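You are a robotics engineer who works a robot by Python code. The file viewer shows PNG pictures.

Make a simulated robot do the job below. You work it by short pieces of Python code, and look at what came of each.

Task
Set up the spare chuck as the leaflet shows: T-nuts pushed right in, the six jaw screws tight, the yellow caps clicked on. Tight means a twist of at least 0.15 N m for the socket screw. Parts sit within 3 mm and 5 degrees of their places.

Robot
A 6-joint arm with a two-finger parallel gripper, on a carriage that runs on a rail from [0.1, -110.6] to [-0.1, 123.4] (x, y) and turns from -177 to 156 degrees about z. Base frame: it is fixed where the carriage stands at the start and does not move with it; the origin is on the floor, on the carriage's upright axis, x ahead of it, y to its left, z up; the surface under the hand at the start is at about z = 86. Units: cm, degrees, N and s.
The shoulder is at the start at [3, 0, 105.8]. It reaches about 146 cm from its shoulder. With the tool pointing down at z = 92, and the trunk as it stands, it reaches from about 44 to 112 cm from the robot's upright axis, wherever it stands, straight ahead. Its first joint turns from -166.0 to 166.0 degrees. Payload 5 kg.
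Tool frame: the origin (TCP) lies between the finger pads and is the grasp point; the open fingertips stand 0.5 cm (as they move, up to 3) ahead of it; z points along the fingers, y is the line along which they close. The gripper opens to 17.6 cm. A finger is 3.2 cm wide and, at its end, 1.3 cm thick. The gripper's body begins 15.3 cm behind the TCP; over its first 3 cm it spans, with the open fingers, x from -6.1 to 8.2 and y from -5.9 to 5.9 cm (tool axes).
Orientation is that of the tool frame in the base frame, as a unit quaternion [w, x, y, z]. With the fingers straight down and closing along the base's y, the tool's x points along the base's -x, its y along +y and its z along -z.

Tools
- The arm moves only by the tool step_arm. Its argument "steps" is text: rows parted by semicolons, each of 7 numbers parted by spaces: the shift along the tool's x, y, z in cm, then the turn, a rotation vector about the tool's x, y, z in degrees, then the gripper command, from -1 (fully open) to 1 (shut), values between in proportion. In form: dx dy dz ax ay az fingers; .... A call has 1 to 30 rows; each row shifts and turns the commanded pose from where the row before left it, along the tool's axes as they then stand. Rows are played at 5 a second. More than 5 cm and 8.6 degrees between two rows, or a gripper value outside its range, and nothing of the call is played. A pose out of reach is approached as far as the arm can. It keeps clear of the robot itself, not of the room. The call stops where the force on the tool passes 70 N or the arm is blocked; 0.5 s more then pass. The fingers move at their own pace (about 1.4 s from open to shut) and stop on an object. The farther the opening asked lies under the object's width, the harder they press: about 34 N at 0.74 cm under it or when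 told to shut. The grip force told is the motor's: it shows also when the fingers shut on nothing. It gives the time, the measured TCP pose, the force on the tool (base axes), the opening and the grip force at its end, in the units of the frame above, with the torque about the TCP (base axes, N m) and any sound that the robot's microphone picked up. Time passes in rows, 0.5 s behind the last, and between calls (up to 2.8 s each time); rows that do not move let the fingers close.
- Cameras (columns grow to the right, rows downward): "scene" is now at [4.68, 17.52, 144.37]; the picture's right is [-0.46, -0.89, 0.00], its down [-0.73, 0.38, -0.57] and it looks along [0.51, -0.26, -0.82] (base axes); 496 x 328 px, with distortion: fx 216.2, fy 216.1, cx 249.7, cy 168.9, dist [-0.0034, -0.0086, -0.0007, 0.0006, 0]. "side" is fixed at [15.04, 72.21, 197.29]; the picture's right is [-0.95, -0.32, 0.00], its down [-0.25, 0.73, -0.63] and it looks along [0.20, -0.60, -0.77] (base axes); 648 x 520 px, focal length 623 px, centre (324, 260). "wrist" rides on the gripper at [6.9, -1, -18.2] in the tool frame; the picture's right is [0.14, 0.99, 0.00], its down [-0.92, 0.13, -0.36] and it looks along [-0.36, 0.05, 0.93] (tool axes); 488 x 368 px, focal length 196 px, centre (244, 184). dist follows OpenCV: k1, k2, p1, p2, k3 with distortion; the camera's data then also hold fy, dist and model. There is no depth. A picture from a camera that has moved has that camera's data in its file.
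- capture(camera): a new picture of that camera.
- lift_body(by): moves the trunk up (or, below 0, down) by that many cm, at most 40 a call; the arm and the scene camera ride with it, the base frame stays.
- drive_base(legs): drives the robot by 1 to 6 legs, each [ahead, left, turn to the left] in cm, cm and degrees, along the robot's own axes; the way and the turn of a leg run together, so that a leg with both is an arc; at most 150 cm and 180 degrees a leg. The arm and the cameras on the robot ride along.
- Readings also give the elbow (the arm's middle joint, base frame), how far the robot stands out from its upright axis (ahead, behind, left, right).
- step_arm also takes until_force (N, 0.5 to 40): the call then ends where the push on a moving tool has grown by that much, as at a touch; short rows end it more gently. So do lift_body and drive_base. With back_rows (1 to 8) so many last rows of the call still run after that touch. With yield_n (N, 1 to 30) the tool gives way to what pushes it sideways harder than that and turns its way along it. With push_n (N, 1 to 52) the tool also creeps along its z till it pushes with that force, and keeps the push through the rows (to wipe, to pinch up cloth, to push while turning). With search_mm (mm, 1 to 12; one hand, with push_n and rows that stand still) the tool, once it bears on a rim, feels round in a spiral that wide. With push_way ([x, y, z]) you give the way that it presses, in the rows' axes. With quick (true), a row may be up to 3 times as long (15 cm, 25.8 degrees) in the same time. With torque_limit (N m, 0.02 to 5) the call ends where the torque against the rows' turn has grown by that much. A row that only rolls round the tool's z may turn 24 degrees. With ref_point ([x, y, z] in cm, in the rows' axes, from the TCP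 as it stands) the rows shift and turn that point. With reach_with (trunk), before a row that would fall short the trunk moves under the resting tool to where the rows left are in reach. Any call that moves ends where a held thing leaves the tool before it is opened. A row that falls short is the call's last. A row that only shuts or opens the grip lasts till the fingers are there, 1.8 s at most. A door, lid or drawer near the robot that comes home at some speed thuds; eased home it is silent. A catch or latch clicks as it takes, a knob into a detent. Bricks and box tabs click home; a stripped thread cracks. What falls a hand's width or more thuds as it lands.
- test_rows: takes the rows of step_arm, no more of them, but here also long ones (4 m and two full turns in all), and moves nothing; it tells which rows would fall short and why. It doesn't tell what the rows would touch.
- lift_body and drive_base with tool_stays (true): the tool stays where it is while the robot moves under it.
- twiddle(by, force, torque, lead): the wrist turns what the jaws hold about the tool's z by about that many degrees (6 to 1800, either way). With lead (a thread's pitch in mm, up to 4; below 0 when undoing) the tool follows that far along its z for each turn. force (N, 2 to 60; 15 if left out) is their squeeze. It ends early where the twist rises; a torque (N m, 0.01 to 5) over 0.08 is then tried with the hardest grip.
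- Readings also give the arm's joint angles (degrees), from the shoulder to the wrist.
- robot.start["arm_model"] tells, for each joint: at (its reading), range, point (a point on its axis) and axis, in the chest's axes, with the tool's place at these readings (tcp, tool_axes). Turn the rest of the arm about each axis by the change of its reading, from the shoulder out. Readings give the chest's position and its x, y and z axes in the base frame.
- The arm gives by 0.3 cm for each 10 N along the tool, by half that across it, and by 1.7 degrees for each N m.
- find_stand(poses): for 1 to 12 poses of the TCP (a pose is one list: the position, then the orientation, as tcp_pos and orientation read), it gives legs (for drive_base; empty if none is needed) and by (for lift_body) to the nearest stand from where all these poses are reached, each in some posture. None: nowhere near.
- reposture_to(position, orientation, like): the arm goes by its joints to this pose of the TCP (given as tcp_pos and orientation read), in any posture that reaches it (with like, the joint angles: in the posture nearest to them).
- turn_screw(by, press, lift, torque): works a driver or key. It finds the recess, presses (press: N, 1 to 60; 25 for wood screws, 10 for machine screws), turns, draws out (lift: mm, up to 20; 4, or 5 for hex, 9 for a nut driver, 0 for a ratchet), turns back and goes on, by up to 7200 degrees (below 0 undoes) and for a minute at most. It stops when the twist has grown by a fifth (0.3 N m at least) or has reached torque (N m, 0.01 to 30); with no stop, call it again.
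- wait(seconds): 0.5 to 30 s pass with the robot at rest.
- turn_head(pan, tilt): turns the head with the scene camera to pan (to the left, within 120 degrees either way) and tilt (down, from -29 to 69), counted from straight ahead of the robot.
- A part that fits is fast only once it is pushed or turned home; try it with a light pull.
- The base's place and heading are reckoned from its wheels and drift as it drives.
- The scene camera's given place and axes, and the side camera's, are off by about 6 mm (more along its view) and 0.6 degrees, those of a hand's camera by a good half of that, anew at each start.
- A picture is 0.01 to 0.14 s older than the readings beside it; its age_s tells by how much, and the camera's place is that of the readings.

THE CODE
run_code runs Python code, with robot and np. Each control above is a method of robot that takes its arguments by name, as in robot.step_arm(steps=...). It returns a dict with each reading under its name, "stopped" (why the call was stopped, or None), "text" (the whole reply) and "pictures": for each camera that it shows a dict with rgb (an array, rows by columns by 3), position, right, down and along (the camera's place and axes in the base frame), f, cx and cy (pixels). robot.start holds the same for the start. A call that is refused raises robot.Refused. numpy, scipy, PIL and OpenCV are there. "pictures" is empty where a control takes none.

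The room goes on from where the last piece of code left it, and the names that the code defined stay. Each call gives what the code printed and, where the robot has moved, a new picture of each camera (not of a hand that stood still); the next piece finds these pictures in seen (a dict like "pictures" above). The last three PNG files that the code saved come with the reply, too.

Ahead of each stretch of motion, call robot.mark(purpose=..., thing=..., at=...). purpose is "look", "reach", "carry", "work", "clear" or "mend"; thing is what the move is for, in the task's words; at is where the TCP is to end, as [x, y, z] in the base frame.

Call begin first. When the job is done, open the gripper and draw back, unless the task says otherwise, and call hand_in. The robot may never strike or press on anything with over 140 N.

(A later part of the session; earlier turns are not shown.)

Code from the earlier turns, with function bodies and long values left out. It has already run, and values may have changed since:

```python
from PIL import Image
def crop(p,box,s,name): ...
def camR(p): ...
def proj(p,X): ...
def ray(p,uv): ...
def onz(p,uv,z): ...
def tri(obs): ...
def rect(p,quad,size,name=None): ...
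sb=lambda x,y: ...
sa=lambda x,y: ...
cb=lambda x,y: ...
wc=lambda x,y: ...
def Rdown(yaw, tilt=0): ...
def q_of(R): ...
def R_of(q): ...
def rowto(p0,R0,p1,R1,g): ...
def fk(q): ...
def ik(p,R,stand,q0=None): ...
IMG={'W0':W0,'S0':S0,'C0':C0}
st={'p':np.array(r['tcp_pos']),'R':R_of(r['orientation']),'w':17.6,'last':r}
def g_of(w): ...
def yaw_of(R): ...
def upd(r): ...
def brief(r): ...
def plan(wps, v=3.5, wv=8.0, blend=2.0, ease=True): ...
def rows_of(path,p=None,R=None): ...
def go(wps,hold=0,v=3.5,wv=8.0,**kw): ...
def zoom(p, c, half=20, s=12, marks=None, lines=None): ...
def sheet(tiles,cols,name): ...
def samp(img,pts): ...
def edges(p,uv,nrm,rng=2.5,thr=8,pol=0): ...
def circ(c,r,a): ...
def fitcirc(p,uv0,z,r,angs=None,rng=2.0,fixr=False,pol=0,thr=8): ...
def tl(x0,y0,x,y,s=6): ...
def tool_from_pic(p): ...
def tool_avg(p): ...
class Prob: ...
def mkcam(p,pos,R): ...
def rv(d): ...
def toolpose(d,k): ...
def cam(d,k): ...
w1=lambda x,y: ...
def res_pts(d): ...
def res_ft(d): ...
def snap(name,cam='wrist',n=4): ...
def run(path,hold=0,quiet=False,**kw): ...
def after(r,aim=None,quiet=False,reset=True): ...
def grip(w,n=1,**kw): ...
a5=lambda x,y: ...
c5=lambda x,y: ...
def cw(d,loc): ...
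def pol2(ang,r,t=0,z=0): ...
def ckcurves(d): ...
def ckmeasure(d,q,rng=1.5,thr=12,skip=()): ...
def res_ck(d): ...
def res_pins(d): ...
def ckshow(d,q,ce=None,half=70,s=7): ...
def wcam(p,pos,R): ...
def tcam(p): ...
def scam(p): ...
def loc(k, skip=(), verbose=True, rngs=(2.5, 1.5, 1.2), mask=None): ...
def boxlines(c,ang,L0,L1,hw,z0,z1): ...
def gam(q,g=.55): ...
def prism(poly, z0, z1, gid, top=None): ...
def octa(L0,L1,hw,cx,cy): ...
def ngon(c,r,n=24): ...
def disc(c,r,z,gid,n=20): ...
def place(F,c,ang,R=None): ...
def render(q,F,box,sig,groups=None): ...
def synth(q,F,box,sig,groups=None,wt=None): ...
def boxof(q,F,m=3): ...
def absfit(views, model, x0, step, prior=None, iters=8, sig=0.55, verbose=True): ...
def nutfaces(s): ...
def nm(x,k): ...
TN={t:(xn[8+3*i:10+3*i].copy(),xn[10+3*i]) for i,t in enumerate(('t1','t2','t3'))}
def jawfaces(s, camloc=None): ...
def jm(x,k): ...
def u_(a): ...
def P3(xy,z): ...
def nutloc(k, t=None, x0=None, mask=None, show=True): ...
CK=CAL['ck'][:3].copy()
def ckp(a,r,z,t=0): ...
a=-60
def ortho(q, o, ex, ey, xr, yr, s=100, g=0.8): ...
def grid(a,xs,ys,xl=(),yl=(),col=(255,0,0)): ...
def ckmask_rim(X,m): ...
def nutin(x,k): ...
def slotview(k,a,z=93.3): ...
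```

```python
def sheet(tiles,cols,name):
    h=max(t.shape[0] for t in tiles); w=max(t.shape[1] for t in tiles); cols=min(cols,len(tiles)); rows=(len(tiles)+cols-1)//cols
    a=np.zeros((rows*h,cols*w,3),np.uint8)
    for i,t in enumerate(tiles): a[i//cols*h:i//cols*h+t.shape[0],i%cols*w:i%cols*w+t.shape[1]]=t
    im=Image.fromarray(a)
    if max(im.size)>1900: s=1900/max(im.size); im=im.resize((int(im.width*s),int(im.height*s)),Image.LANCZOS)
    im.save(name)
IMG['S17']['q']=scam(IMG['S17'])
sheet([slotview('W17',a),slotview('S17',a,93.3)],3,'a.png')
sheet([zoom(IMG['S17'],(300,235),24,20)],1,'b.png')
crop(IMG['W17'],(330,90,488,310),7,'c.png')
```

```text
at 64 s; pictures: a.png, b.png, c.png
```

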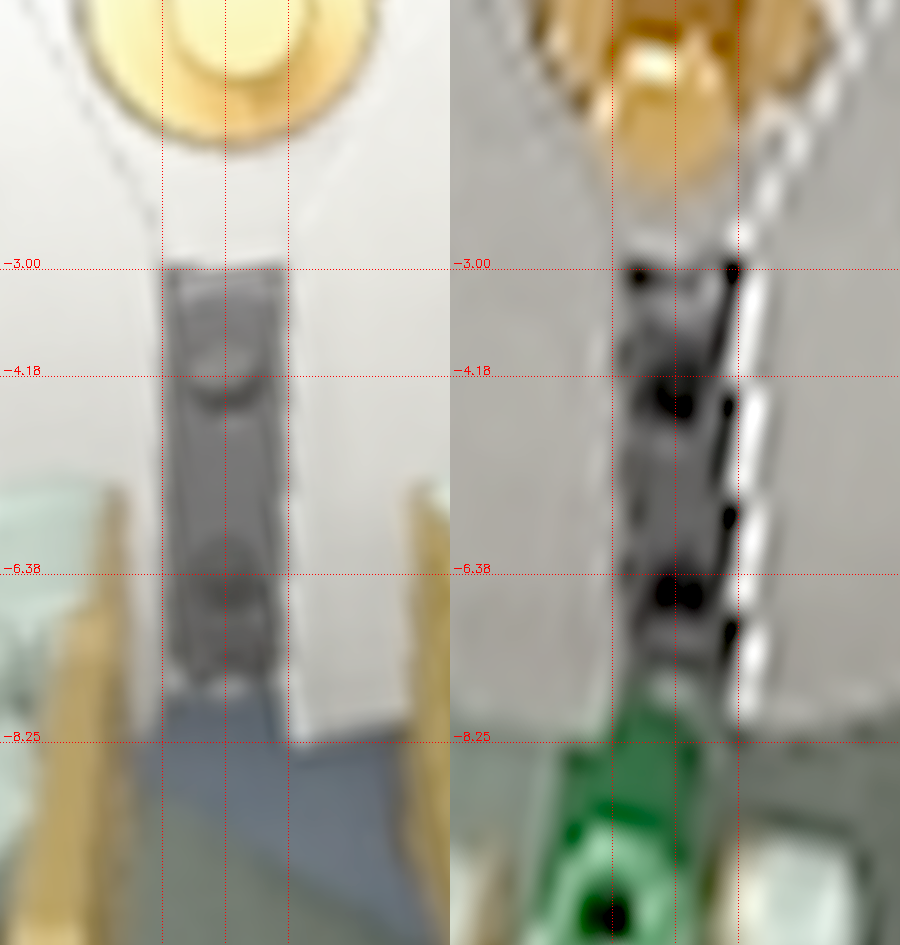

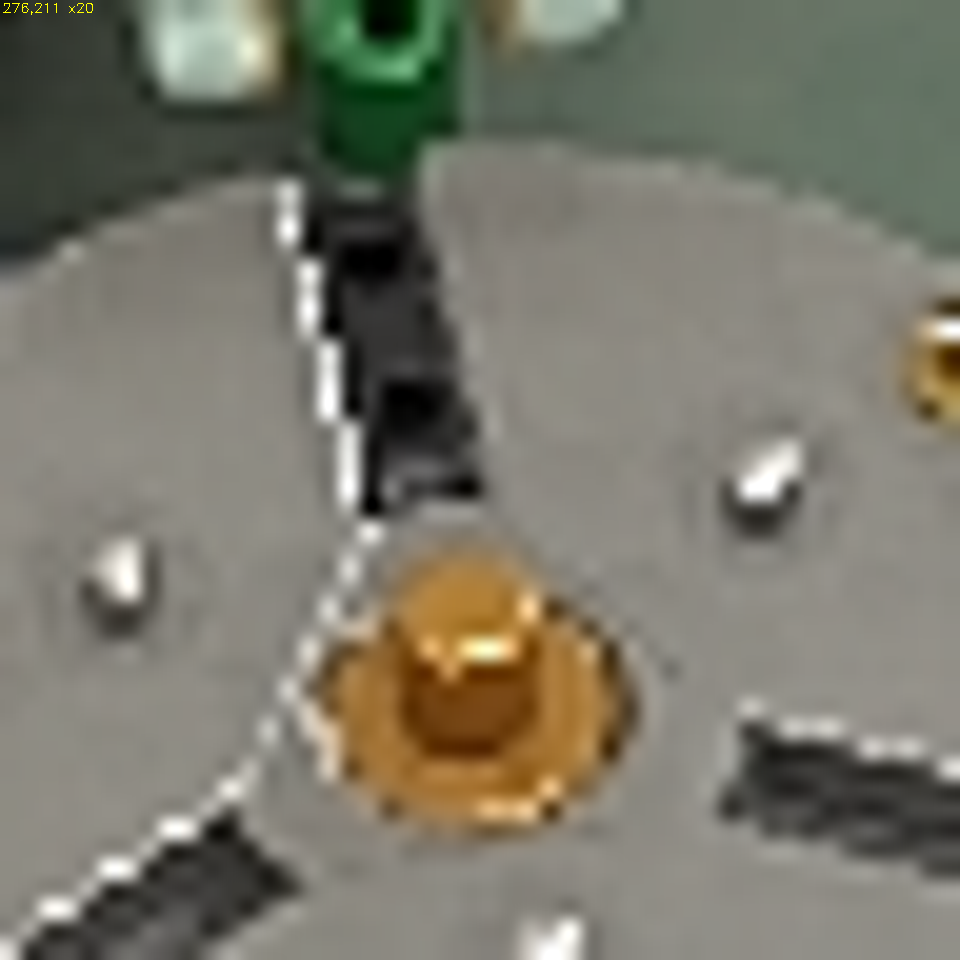

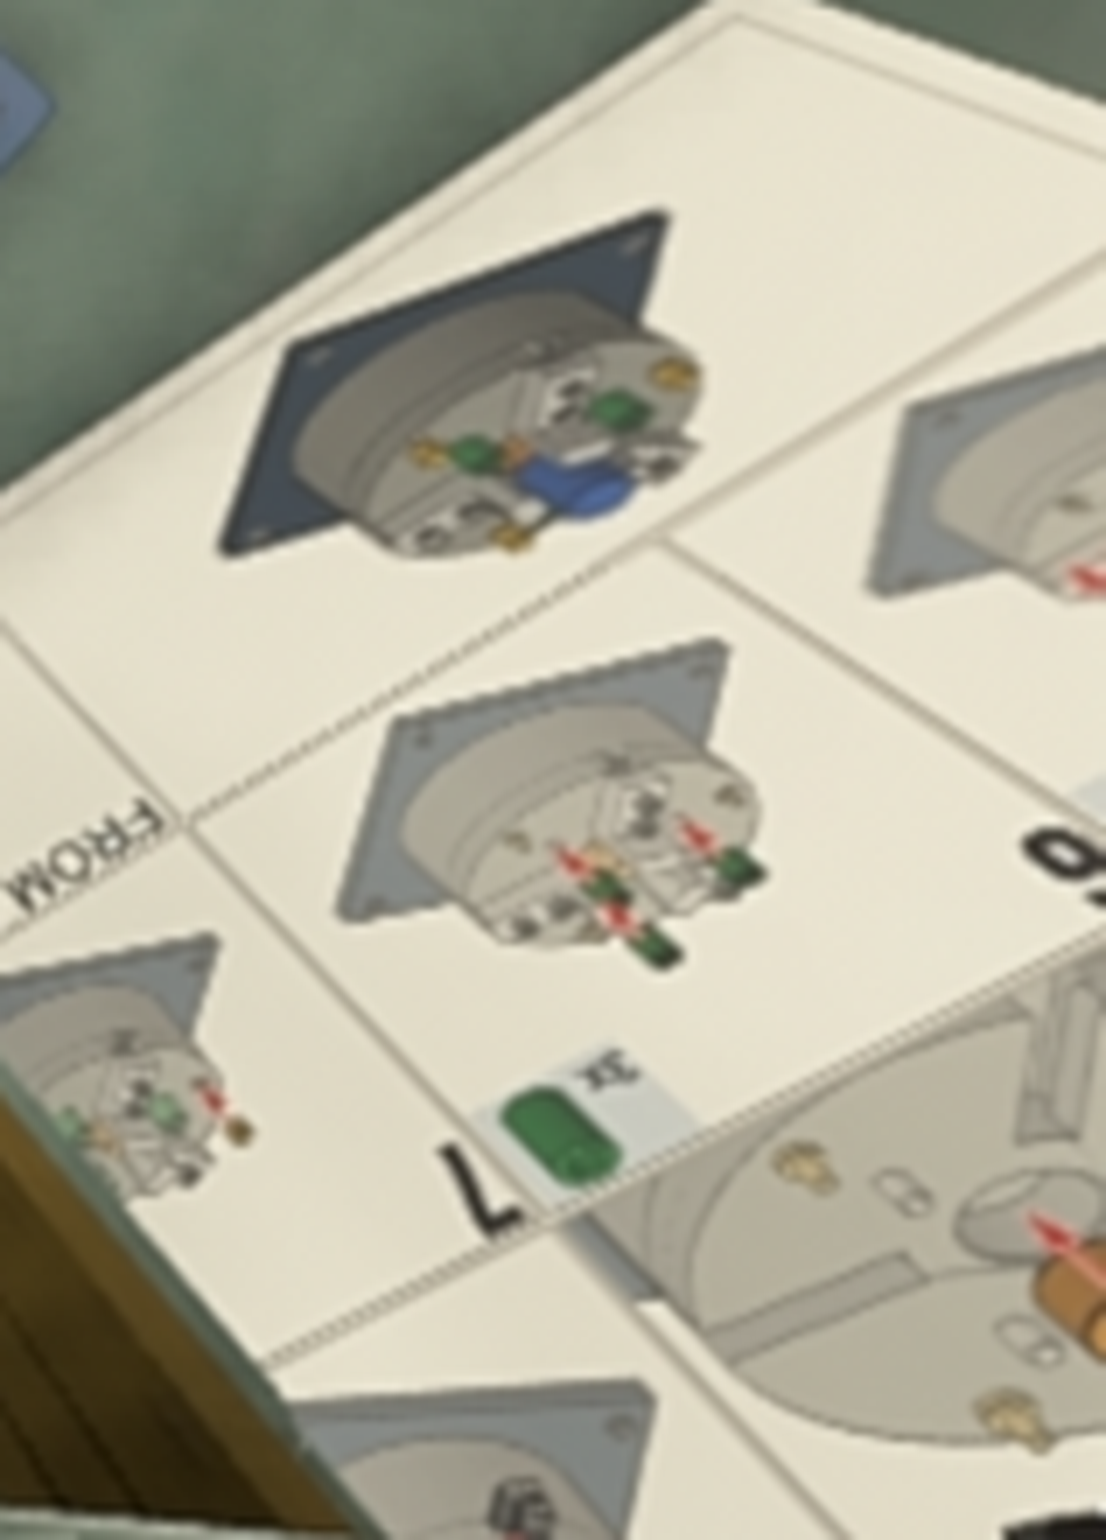

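```python
st['p']=(st['p']+IMG['W17']['T'][0])/2
c,an=TN['t2']; g=P3(c,0)-2.08*u_(an)
robot.mark(purpose='reach',thing='T-nut',at=[float(g[0]),float(g[1]),89.8])
r=go([((48,14,101),Rdown(10),None),(P3(g,96.5)+[0,-1.5,0],Rdown(an+180),None),(P3(g,93.3),Rdown(an+180),2.4)])
snap('W18'); x,tiles=nutloc('W18','t2'); print(x,TN['t2'],IMG['W18']['T'][0],st['p'])
sheet(tiles+[zoom(IMG['W18'],(246,160),50,8)],3,'a.png')
```

```text
t 67.8 p [47.15, 26.84, 93.27] yaw 29.32 z [0.002, -0.001, -1.0] F [0.3, 0.2, -0.7] M [-0.07, 0.03, -0.01] w 2.41 gf 0.0 stop None
   | joints allow a turn about the tool's z of: [130.0, -200.0]
   aim [47.24 26.87 93.3 ] err [-0.09 -0.03 -0.03] [0.02 0.19 0.16] [-0.08 -0.14  0.01] [-0.06 -0.13  0.12]
[  45.461   25.918 -151.018] (array([45.426, 25.851]), np.float64(-150.6867343273011)) [47.204 26.952 93.364] [47.24  26.869 93.3  ]
at 68 s; pictures: scene, wrist, side, a.png
```

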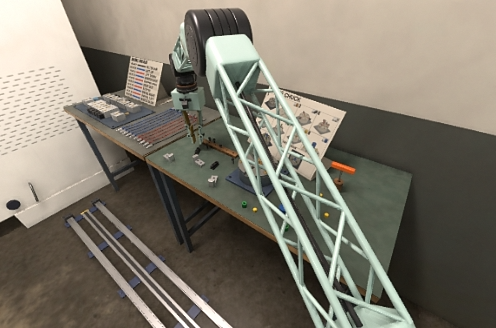

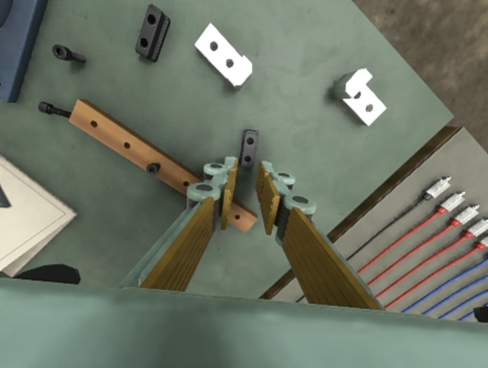

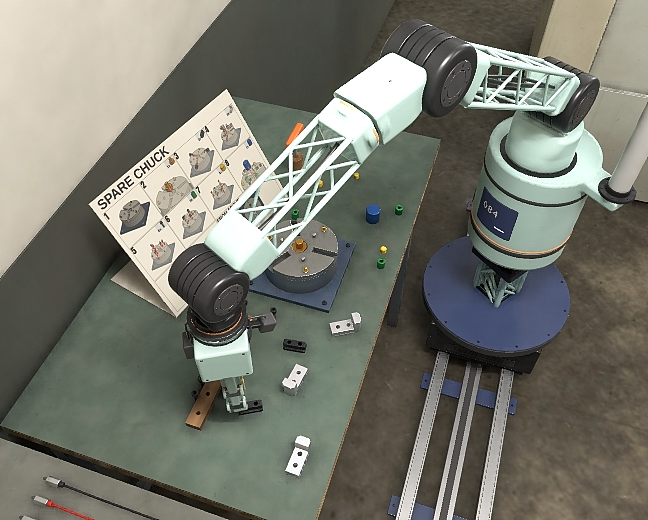

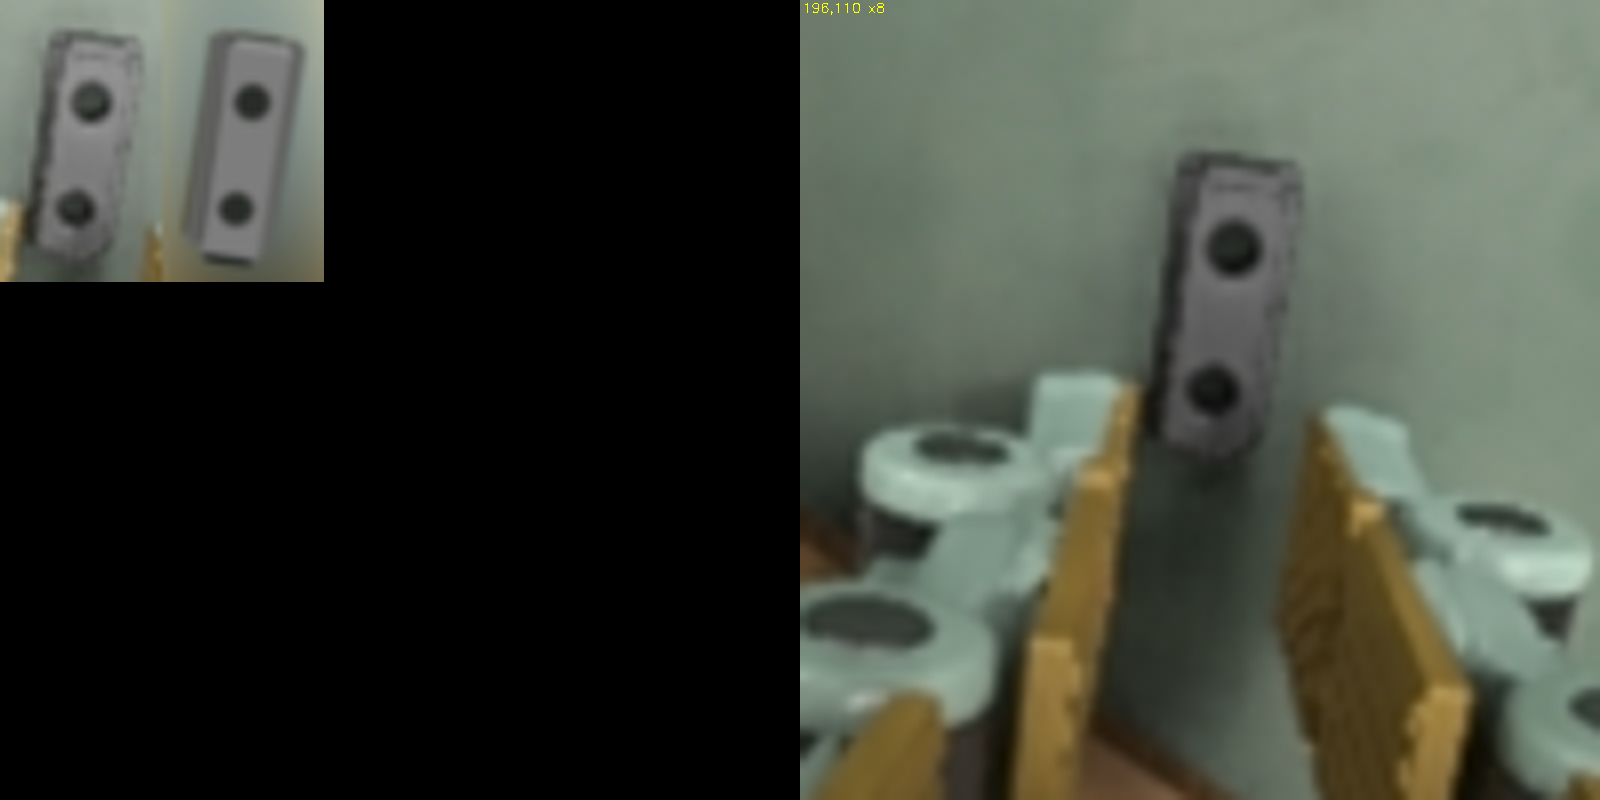

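```python
def relgo(k,target,R,w,**kw):
    # target is in the frame of picture k's pose estimate; keep the command frame as it is
    d=np.array(target,float); d[:2]+=st['p'][:2]-IMG[k]['T'][0][:2]; return go([(d,R,w)],**kw)
g=P3(x[:2],89.76)-2.08*u_(x[2])
r=relgo('W18',g,Rdown(x[2]+180),2.3,v=1.3)
r=grip(0,2)
a=60
robot.mark(purpose='carry',thing='T-nut',at=[float(v) for v in ckp(a,10,95.5)])
r=go([(P3(g,95),None,None,2.2),((51,14,98),Rdown(48),None),(ckp(a,14,97.5),Rdown(a),None),(ckp(a,13.2,95.55),Rdown(a),None,1.5)])
snap('W19',n=6); RIM=('bore','slot','end'); pos,R=loc('W19',skip=RIM)
def alignview(k,zt=2.42):
    q=tcam(IMG[k])
    a1,xs,ys=ortho(q,[0,0,zt],[1,0,0],[0,1,0],(0,15.5),(-2.5,2.5),80)
    a2,_,_=ortho(q,[0,0,2.05],[1,0,0],[0,1,0],(0,15.5),(-2.5,2.5),80,.5)
    sheet([grid(a1,xs,ys,(4.95,10.2,13.2),(-.75,0,.75)),grid(a2,xs,ys,(.98,3.18,4.36),(-.68,0,.68))],3,'a.png')
alignview('W19')
```

```text
t 69.3 p [47.25, 26.79, 89.78] yaw 28.71 z [0.001, -0.004, -1.0] F [-0.1, 0.4, 0.4] M [0.02, 0.01, 0.02] w 2.35 gf 0.0 stop None
   | joints allow a turn about the tool's z of: [130.0, -200.0]
   aim [47.32 26.84 89.76] err [-0.07 -0.05  0.02] [-0.02 -0.12  0.1 ] [-0.22 -0.06 -0.27] [-0.32  0.1  -0.21]
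t 70.1 p [47.25, 26.78, 89.77] yaw 28.71 z [0.001, -0.004, -1.0] F [-0.3, -0.5, -0.2] M [0.0, 0.02, -0.02] w 1.33 gf 33.1 stop None
   | mean force: [0.24, 0.2, 0.14]
   | joints allow a turn about the tool's z of: [130.0, -200.0]
   aim [47.32 26.84 89.76] err [-0.07 -0.06  0.01] [-0.02 -0.12  0.1 ] [-0.22 -0.06 -0.27] [-0.33  0.11 -0.21]
t 73.3 p [54.61, 1.8, 95.55] yaw 59.75 z [0.0, -0.004, -1.0] F [-0.3, -0.4, -1.4] M [0.03, -0.02, 0.04] w 1.33 gf 33.5 stop None
   | joints allow a turn about the tool's z of: [180.0, -160.0]
   aim [54.71  1.88 95.55] err [-0.1  -0.08  0.  ] [-0.09 -0.06  0.  ] [-0.26 -0.02 -0.25] [-0.38 -0.09 -0.16]
W19 pose [54.704  1.75  95.577] e [ 0.088 -0.063  0.027 -0.002  0.01   0.007] n 64 med 0.07 vs cmd [-0.006 -0.134  0.027] [-0.322 -0.043 -0.202]
at 73 s; pictures: scene, wrist, side, a.png
```

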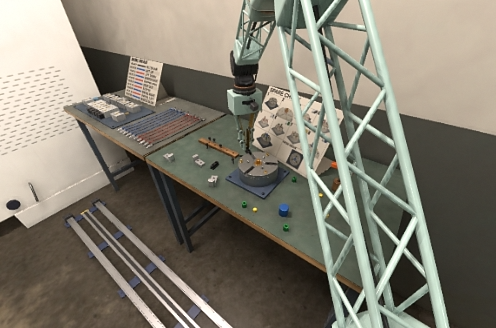

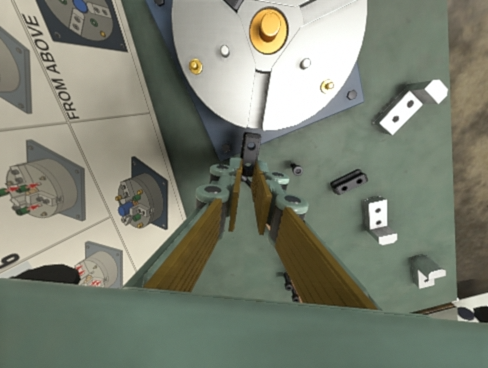

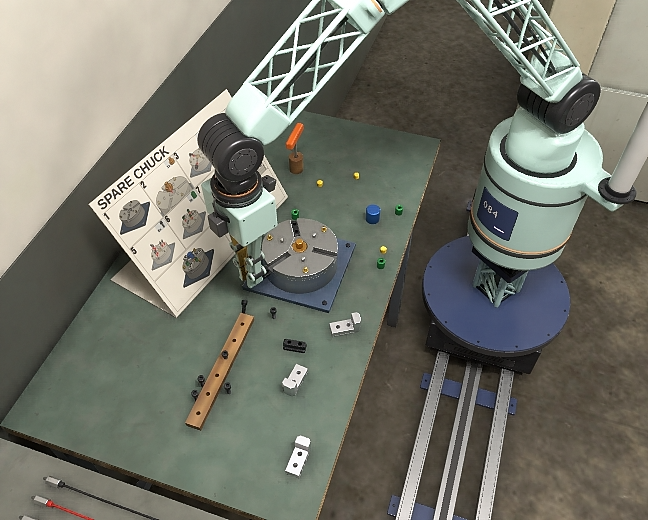

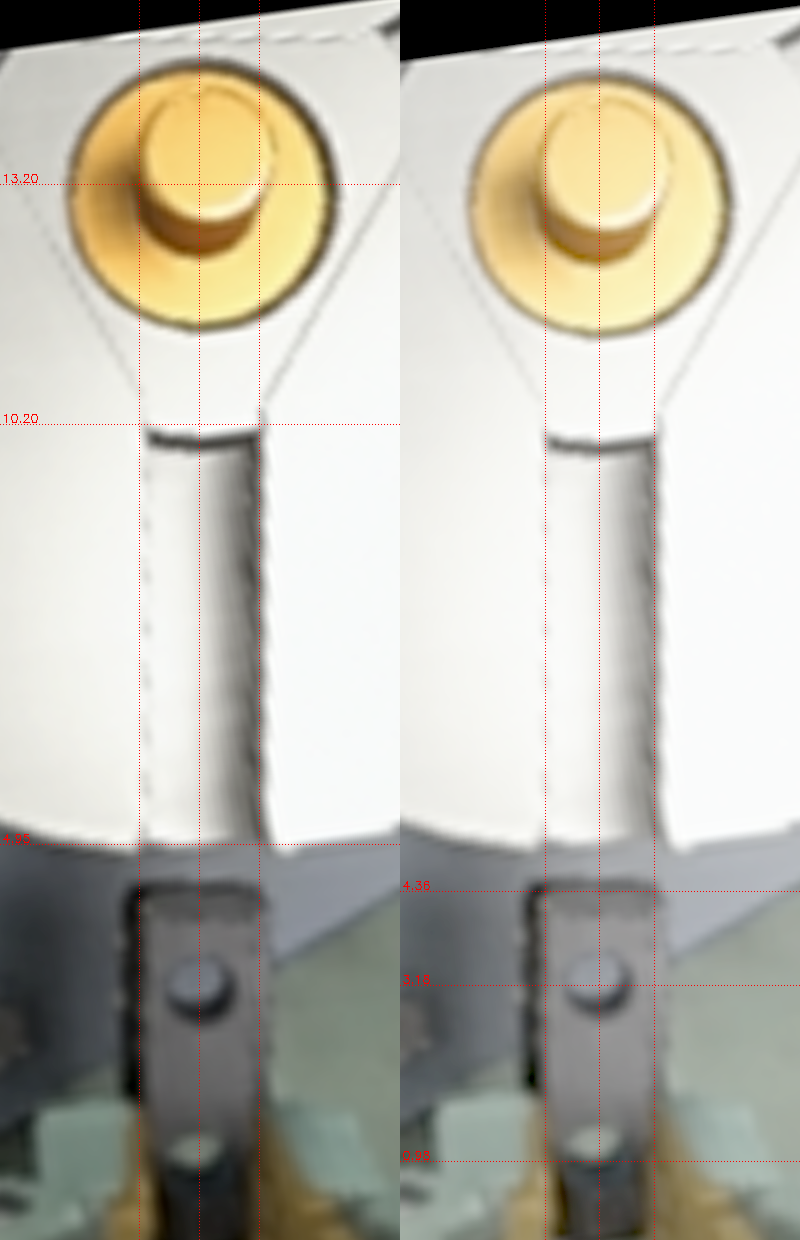

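```python
robot.mark(purpose='work',thing='T-nut',at=[float(v) for v in ckp(a,5.5,96.2)])
t_=.07
r=go([(ckp(a,12.9,95.54,t_),None,None),(ckp(a,10.1,95.54,t_),None,None)],v=.35,until_force=8,hold=2)
if not r['stopped']:
    r=run([(ckp(a,10.1,95.54,t_),Rdown(a),2.1)]*2+[(ckp(a,rr,z,t_),Rdown(a),2.1) for rr,z in ((10.1,96.1),(10,96.6),(9.4,96.65),(8.8,96.6),(8.8,96.3),(8.8,96.05))],hold=4)
snap('W20'); loc('W20',skip=RIM)
sheet([slotview('W20',a),zoom(snap('S20','side'),(272,265),30,14)],3,'a.png')
```

```text
t 76.1 p [53.03, -0.71, 95.5] yaw 59.90 z [0.0, -0.004, -1.0] F [1.2, -0.1, -0.5] M [-0.02, -0.04, 0.02] w 1.33 gf 34.0 stop None
   | mean force: [0.85, -0.18, -0.29]
   | joints allow a turn about the tool's z of: [180.0, -160.0]
   aim [53.1  -0.77 95.54] err [-0.07  0.06 -0.04] [-0.1  -0.01  0.16] [-0.26 -0.02 -0.1 ] [-0.31 -0.07 -0.08]
t 78.9 p [52.39, -1.8, 96.2] yaw 60.00 z [0.0, 0.0, -1.0] F [-0.8, 0.4, 4.2] M [-0.03, 0.03, 0.01] w 2.07 gf 0.1 stop None
   | mean force: [-0.22, 0.29, 3.7]
   | joints allow a turn about the tool's z of: [180.0, -160.0]
   aim [52.45 -1.89 96.05] err [-0.06  0.09  0.15] [-0.04  0.    0.33] [0. 0. 0.] [-0.14  0.14  0.  ]
W20 pose [52.429 -1.983 96.328] e [ 0.028 -0.139  0.039 -0.004 -0.002  0.003] n 74 med 0.11 vs cmd [-0.021 -0.092  0.278] [-0.075  0.066  0.006]
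at 79 s; pictures: scene, wrist, side, a.png
```

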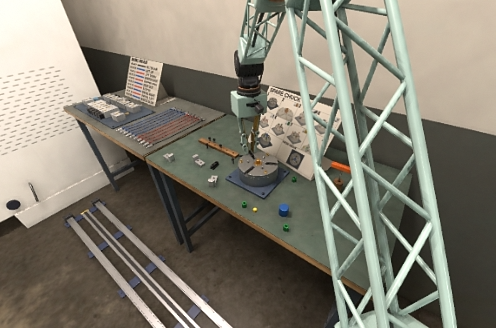

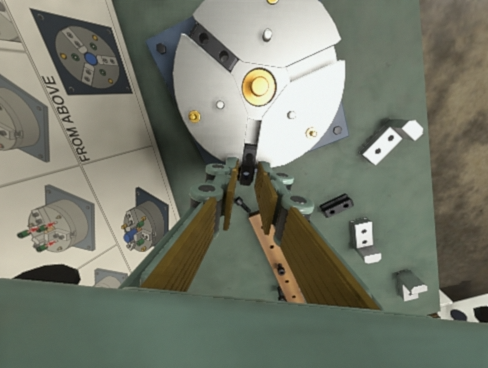

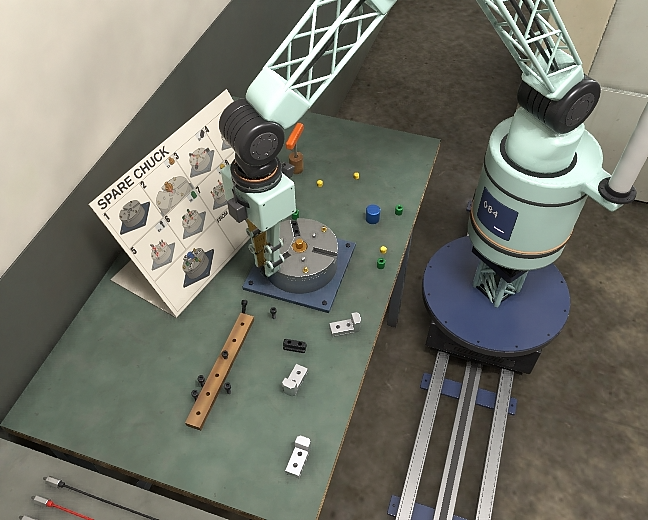

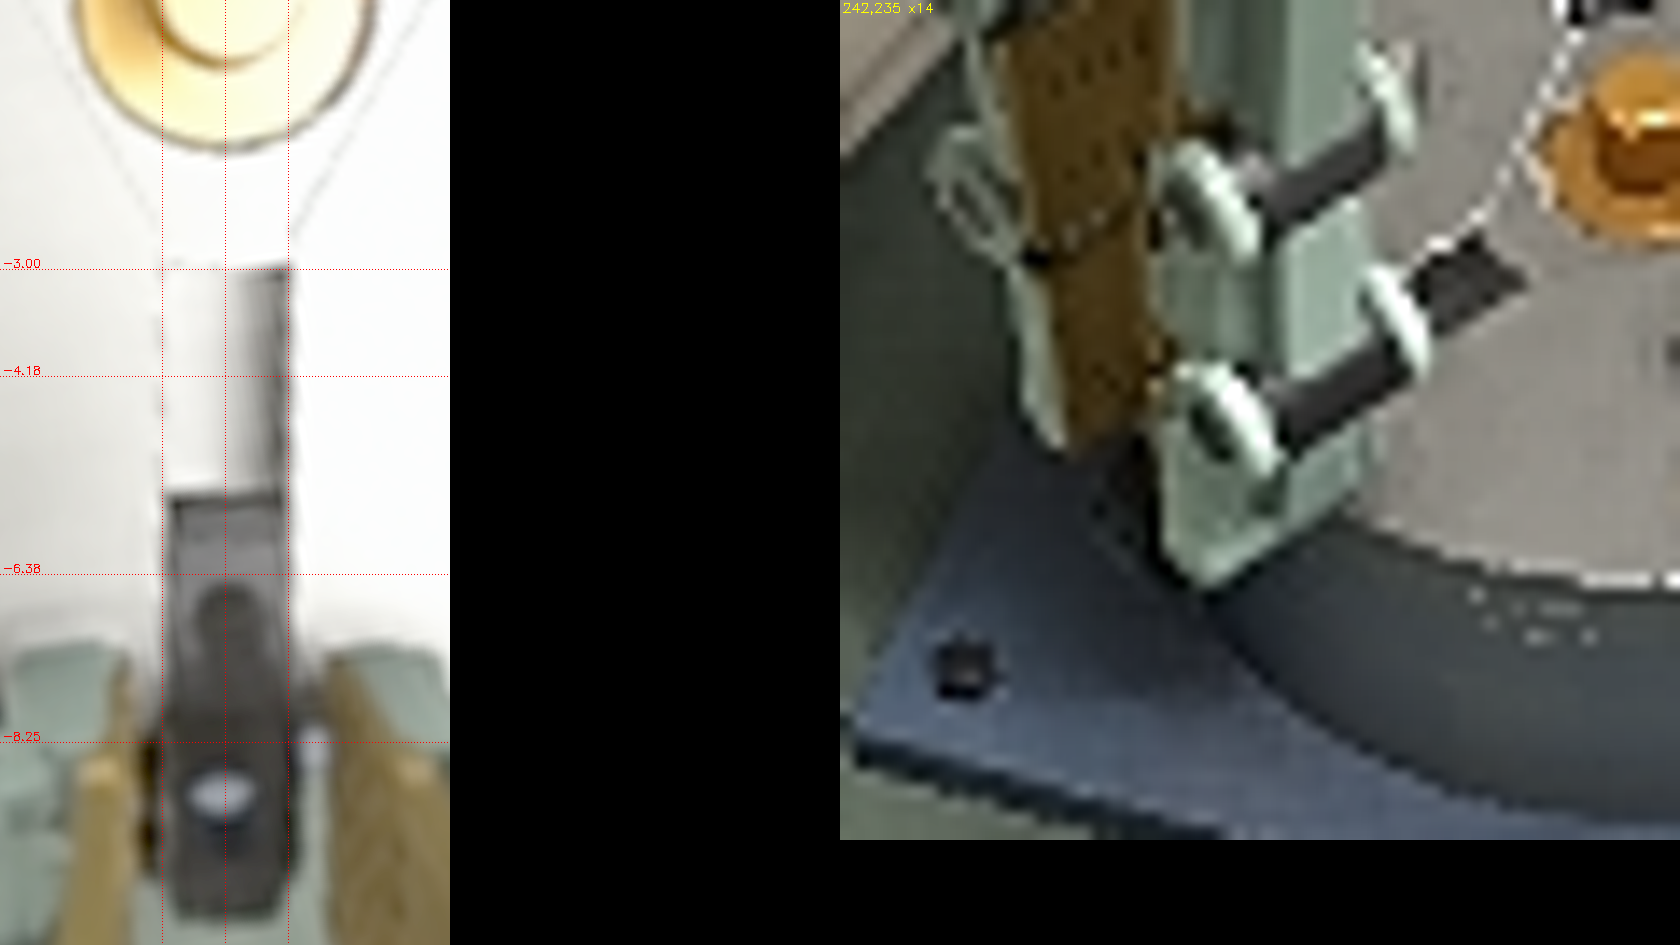

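```python
r=run([(ckp(a,8.8,96.25,t_),Rdown(a),.5)]*2+[(ckp(a,8.8,96.0,t_),Rdown(a),.5)],quiet=True)
r=go([(ckp(a,3.5,95.95,t_),None,None)],v=.35,hold=1)
robot.mark(purpose='clear',thing='T-nut',at=[float(v) for v in ckp(a,5,102)])
r=go([(ckp(a,3.5,97.5,t_),None,.5,.8),(ckp(a,5.5,102),None,2.4)],v=2)
snap('W21',n=6); loc('W21',skip=RIM); snap('S21','side'); IMG['S21']['q']=scam(IMG['S21'])
sheet([slotview('W21',a),slotview('S21',a),slotview('W21',-60),slotview('W20',-60)],4,'a.png')
```

```text
t 83.9 p [49.8, -6.55, 96.33] yaw 60.00 z [0.002, 0.004, -1.0] F [1.7, 0.9, 6.1] M [0.07, 0.0, 0.01] w 0.29 gf 0.1 stop None
   | joints allow a turn about the tool's z of: [180.0, -160.0]
   aim [49.8  -6.48 95.95] err [ 0.   -0.07  0.38] [-0.05  0.12  0.44] [ 0.21 -0.14  0.  ] [ 0.1  -0.13  0.04]
t 85.5 p [50.76, -4.9, 102.12] yaw 60.00 z [0.0, 0.0, -1.0] F [0.2, 0.3, -0.4] M [-0.05, 0.02, 0.0] w 2.37 gf 0.1 stop None
   | joints allow a turn about the tool's z of: [180.0, -160.0]
   aim [ 50.86  -4.78 102.  ] err [-0.1  -0.12  0.12] [-0.16 -0.12  0.16] [0. 0. 0.] [ 0.   -0.07 -0.11]
W21 pose [ 50.812  -4.899 102.158] e [ 0.083  0.006  0.016 -0.001 -0.002  0.002] n 88 med 0.12 vs cmd [-0.048 -0.115  0.158] [ 0.    -0.035 -0.051]
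at 86 s; pictures: scene, wrist, side, a.png
```

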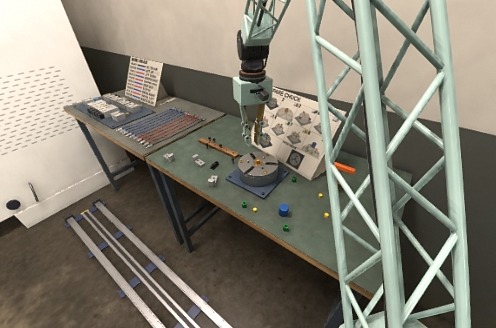

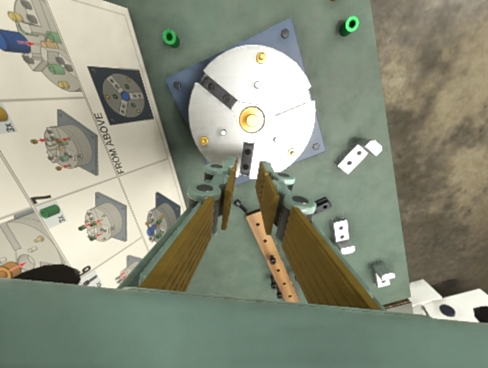

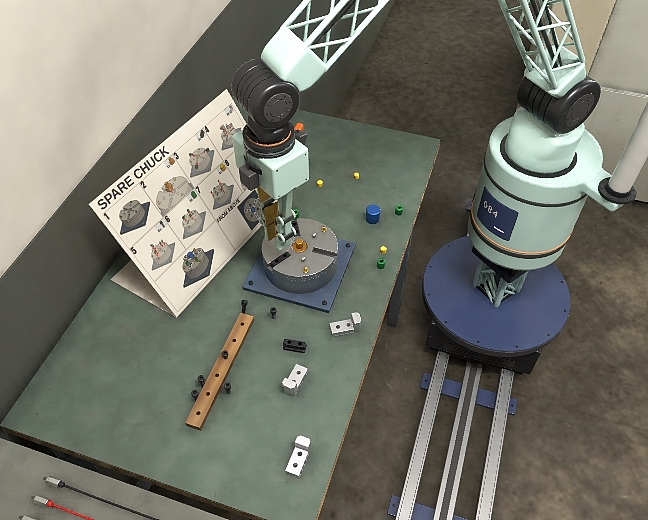

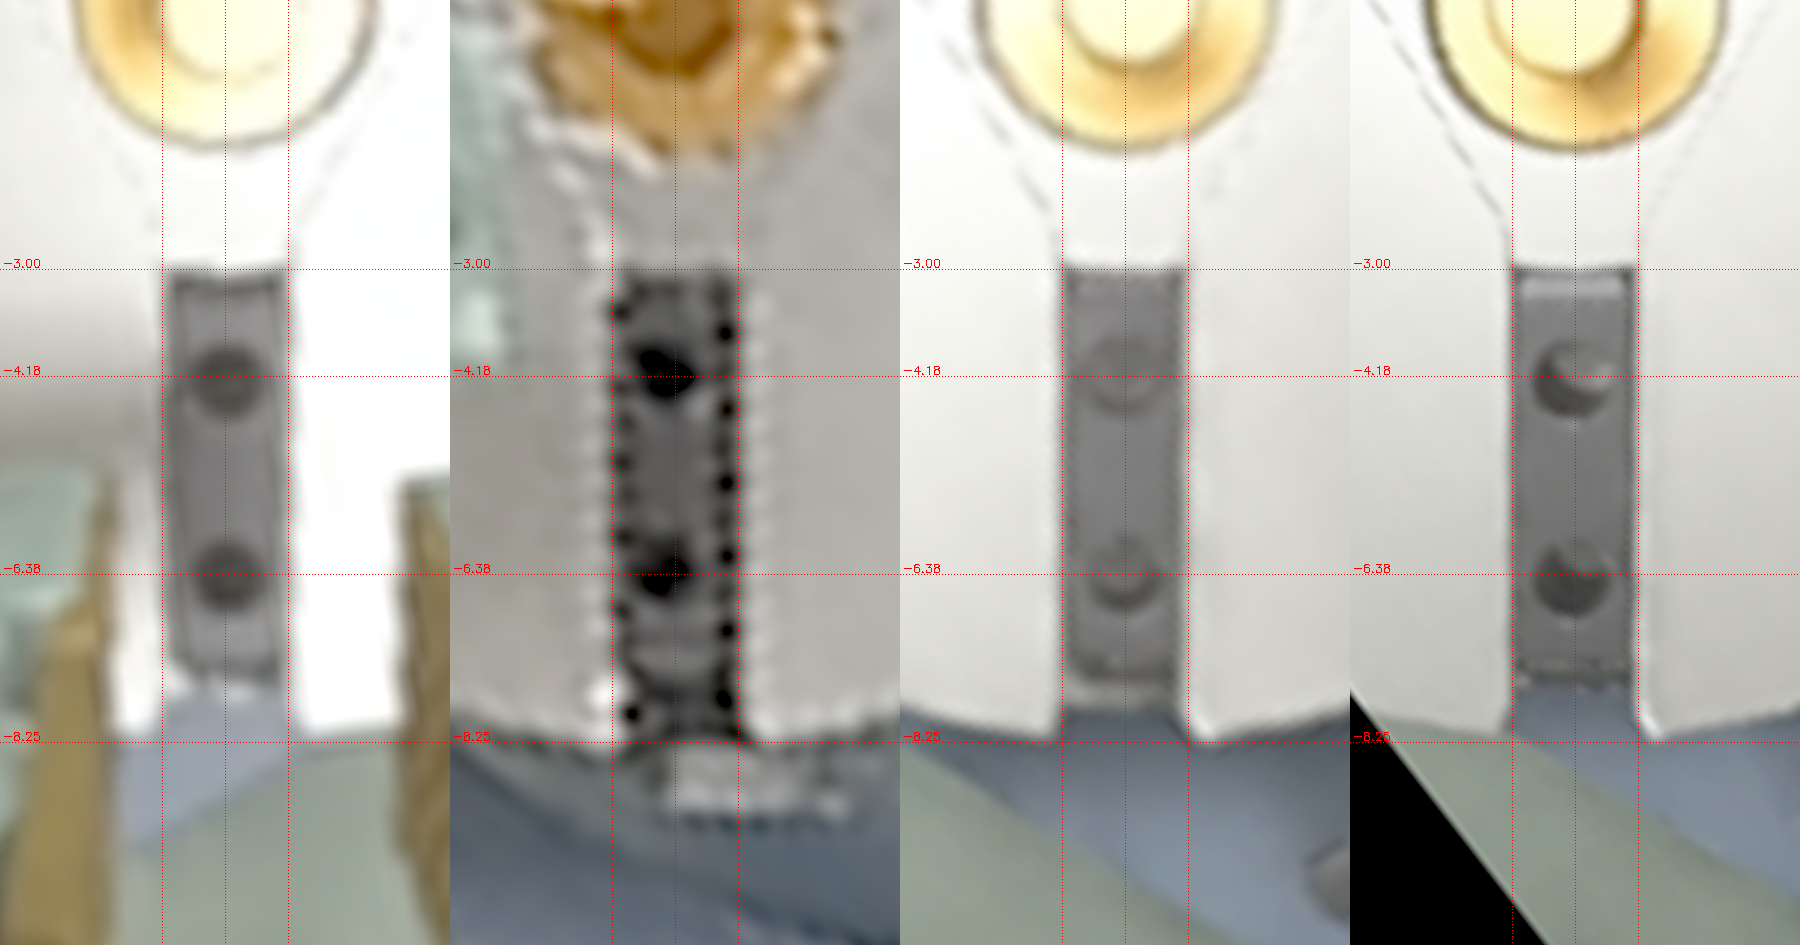

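```python
st['p']=(st['p']+IMG['W21']['T'][0])/2
c,an=TN['t1']; TN['t1']=(c,an+180); an=an+180; g=P3(c,0)-2.08*u_(an)
robot.mark(purpose='reach',thing='T-nut',at=[float(g[0]),float(g[1]),89.8])
r=go([((44,5,101),Rdown(125),None),(P3(g,95.5),Rdown(an+175),None),(P3(g,93.3),Rdown(an+180),2.4)],wv=8.4)
snap('W22'); x,tiles=nutloc('W22','t1'); print(x,TN['t1'],IMG['W22']['T'][0],st['p'])
sheet(tiles+[zoom(IMG['W22'],(246,160),50,8)],3,'a.png')
```

```text
t 89.6 p [40.01, 10.23, 93.25] yaw -172.09 z [0.0, -0.004, -1.0] F [0.5, -0.7, -0.4] M [0.01, 0.02, -0.01] w 2.37 gf 0.0 stop None
   | joints allow a turn about the tool's z of: [290.0, -40.0]
   aim [40.02 10.26 93.3 ] err [-0.01 -0.03 -0.05] [ 0.04 -0.06  0.05] [-0.23 -0.02  0.19] [-0.15 -0.02  0.19]
[42.13  10.571  6.565] (array([42.084, 10.537]), np.float64(7.717806747154896)) [40.034 10.216 93.302] [40.023 10.258 93.3  ]
at 90 s; pictures: scene, wrist, side, a.png
```

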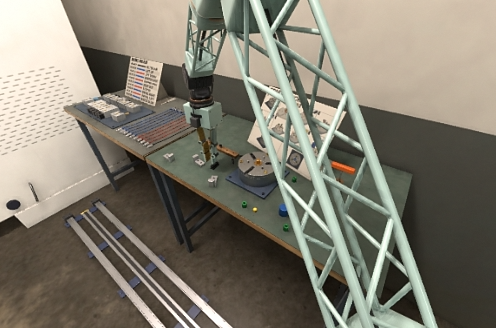

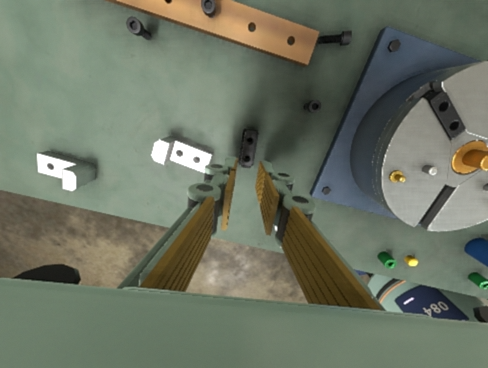

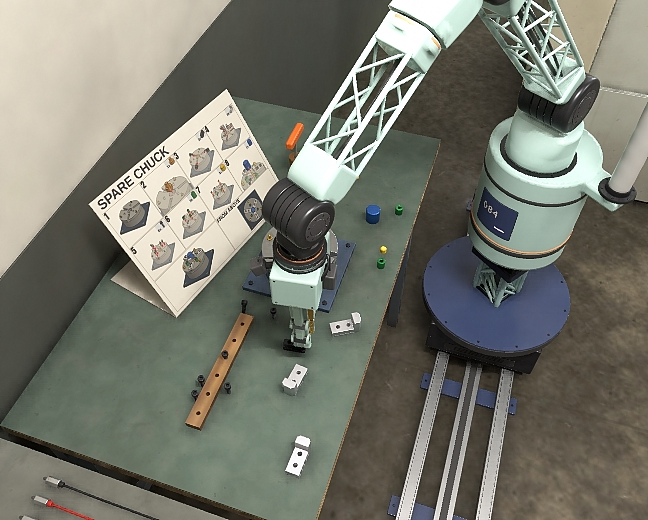

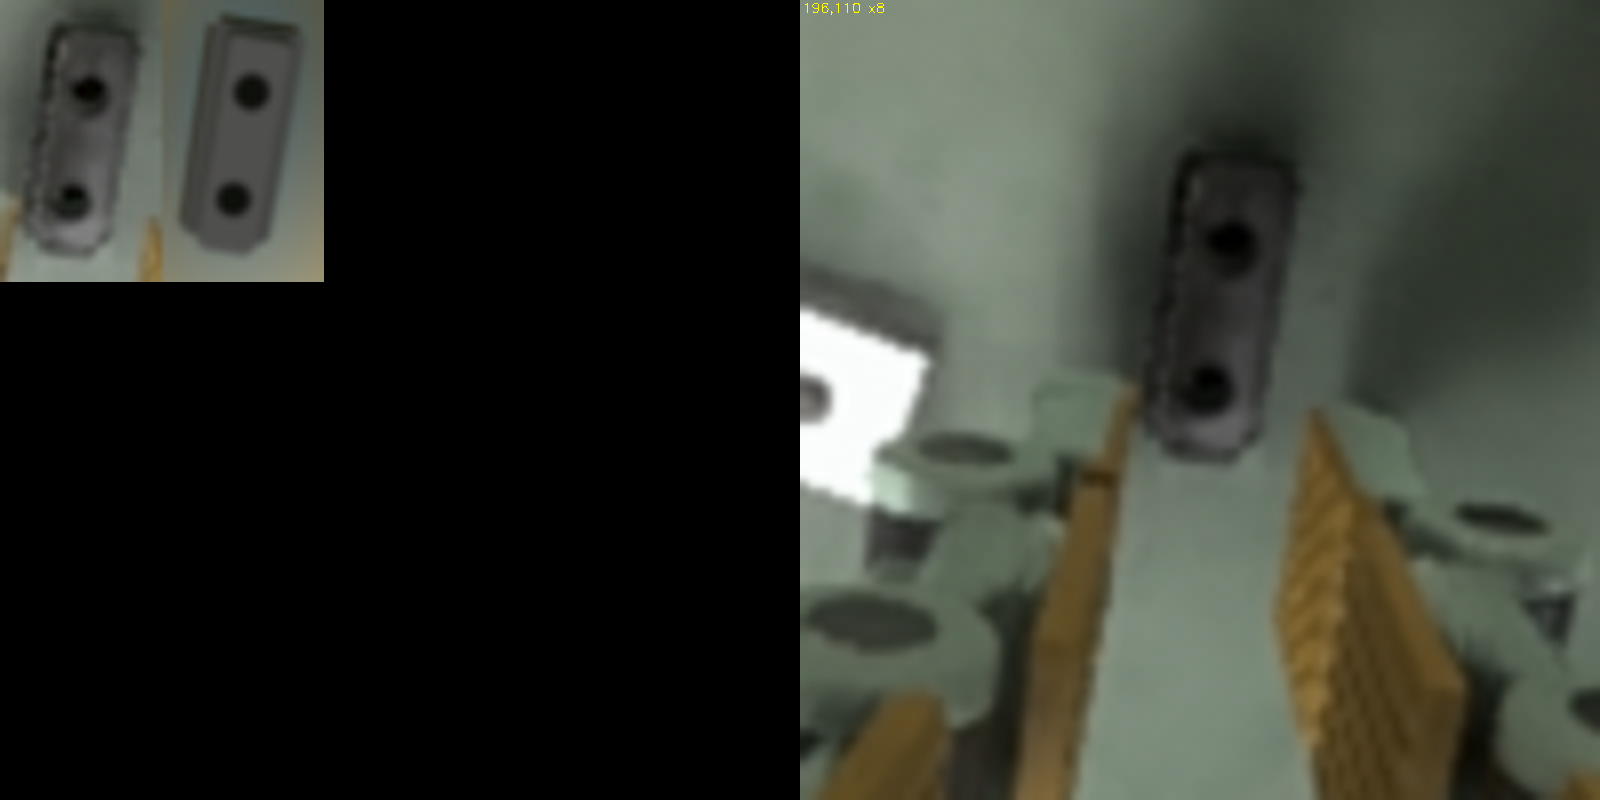

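```python
an=7.3; g=P3(x[:2],89.78)-2.08*u_(an)
r=relgo('W22',g,Rdown(an+180),2.3,v=1.3)
r=grip(0,2)
a=180
robot.mark(purpose='carry',thing='T-nut',at=[float(v) for v in ckp(a,10,95.5)])
r=go([(P3(g,95),None,None,2.2),((36,3,97.5),Rdown(184),None),(ckp(a,13.8,97.3,1.0*-1),Rdown(a),None),(ckp(a,13.2,95.55),Rdown(a),None,1.5)])
snap('W23',n=6); pos,R=loc('W23',skip=RIM)
alignview('W23')
```

```text
t 90.7 p [39.93, 10.32, 89.74] yaw -172.66 z [-0.002, -0.006, -1.0] F [0.7, 0.2, -0.6] M [-0.06, 0.06, 0.02] w 2.37 gf 0.1 stop None
   | joints allow a turn about the tool's z of: [290.0, -40.0]
   aim [40.06 10.35 89.78] err [-0.13 -0.03 -0.04] [-0.12  0.    0.08] [-0.35  0.09  0.04] [-0.31  0.1   0.08]
t 91.7 p [39.95, 10.33, 89.78] yaw -172.66 z [0.0, 0.0, -1.0] F [-0.2, -0.3, -0.4] M [-0.02, -0.02, -0.03] w 1.32 gf 33.4 stop None
   | mean force: [-0.05, 0.03, 0.03]
   | joints allow a turn about the tool's z of: [290.0, -40.0]
   aim [40.06 10.35 89.78] err [-0.11 -0.02  0.  ] [-0.15 -0.04  0.17] [-0.   -0.    0.04] [ 0.07 -0.12 -0.07]
t 94.6 p [34.96, -9.54, 95.64] yaw -179.77 z [0.002, 0.0, -1.0] F [0.2, 0.1, -0.7] M [0.01, 0.03, -0.02] w 1.32 gf 34.0 stop None
   | joints allow a turn about the tool's z of: [290.0, -50.0]
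   aim [34.91 -9.55 95.55] err [0.05 0.01 0.09] [-0.06 -0.13  0.18] [-0.   -0.11  0.23] [ 0.08 -0.02  0.28]
W23 pose [34.994 -9.626 95.635] e [ 0.088 -0.017 -0.048 -0.02  -0.012 -0.002] n 64 med 0.11 vs cmd [ 0.084 -0.079  0.085] [ 0.022 -0.081  0.251]
at 95 s; pictures: scene, wrist, side, a.png
```

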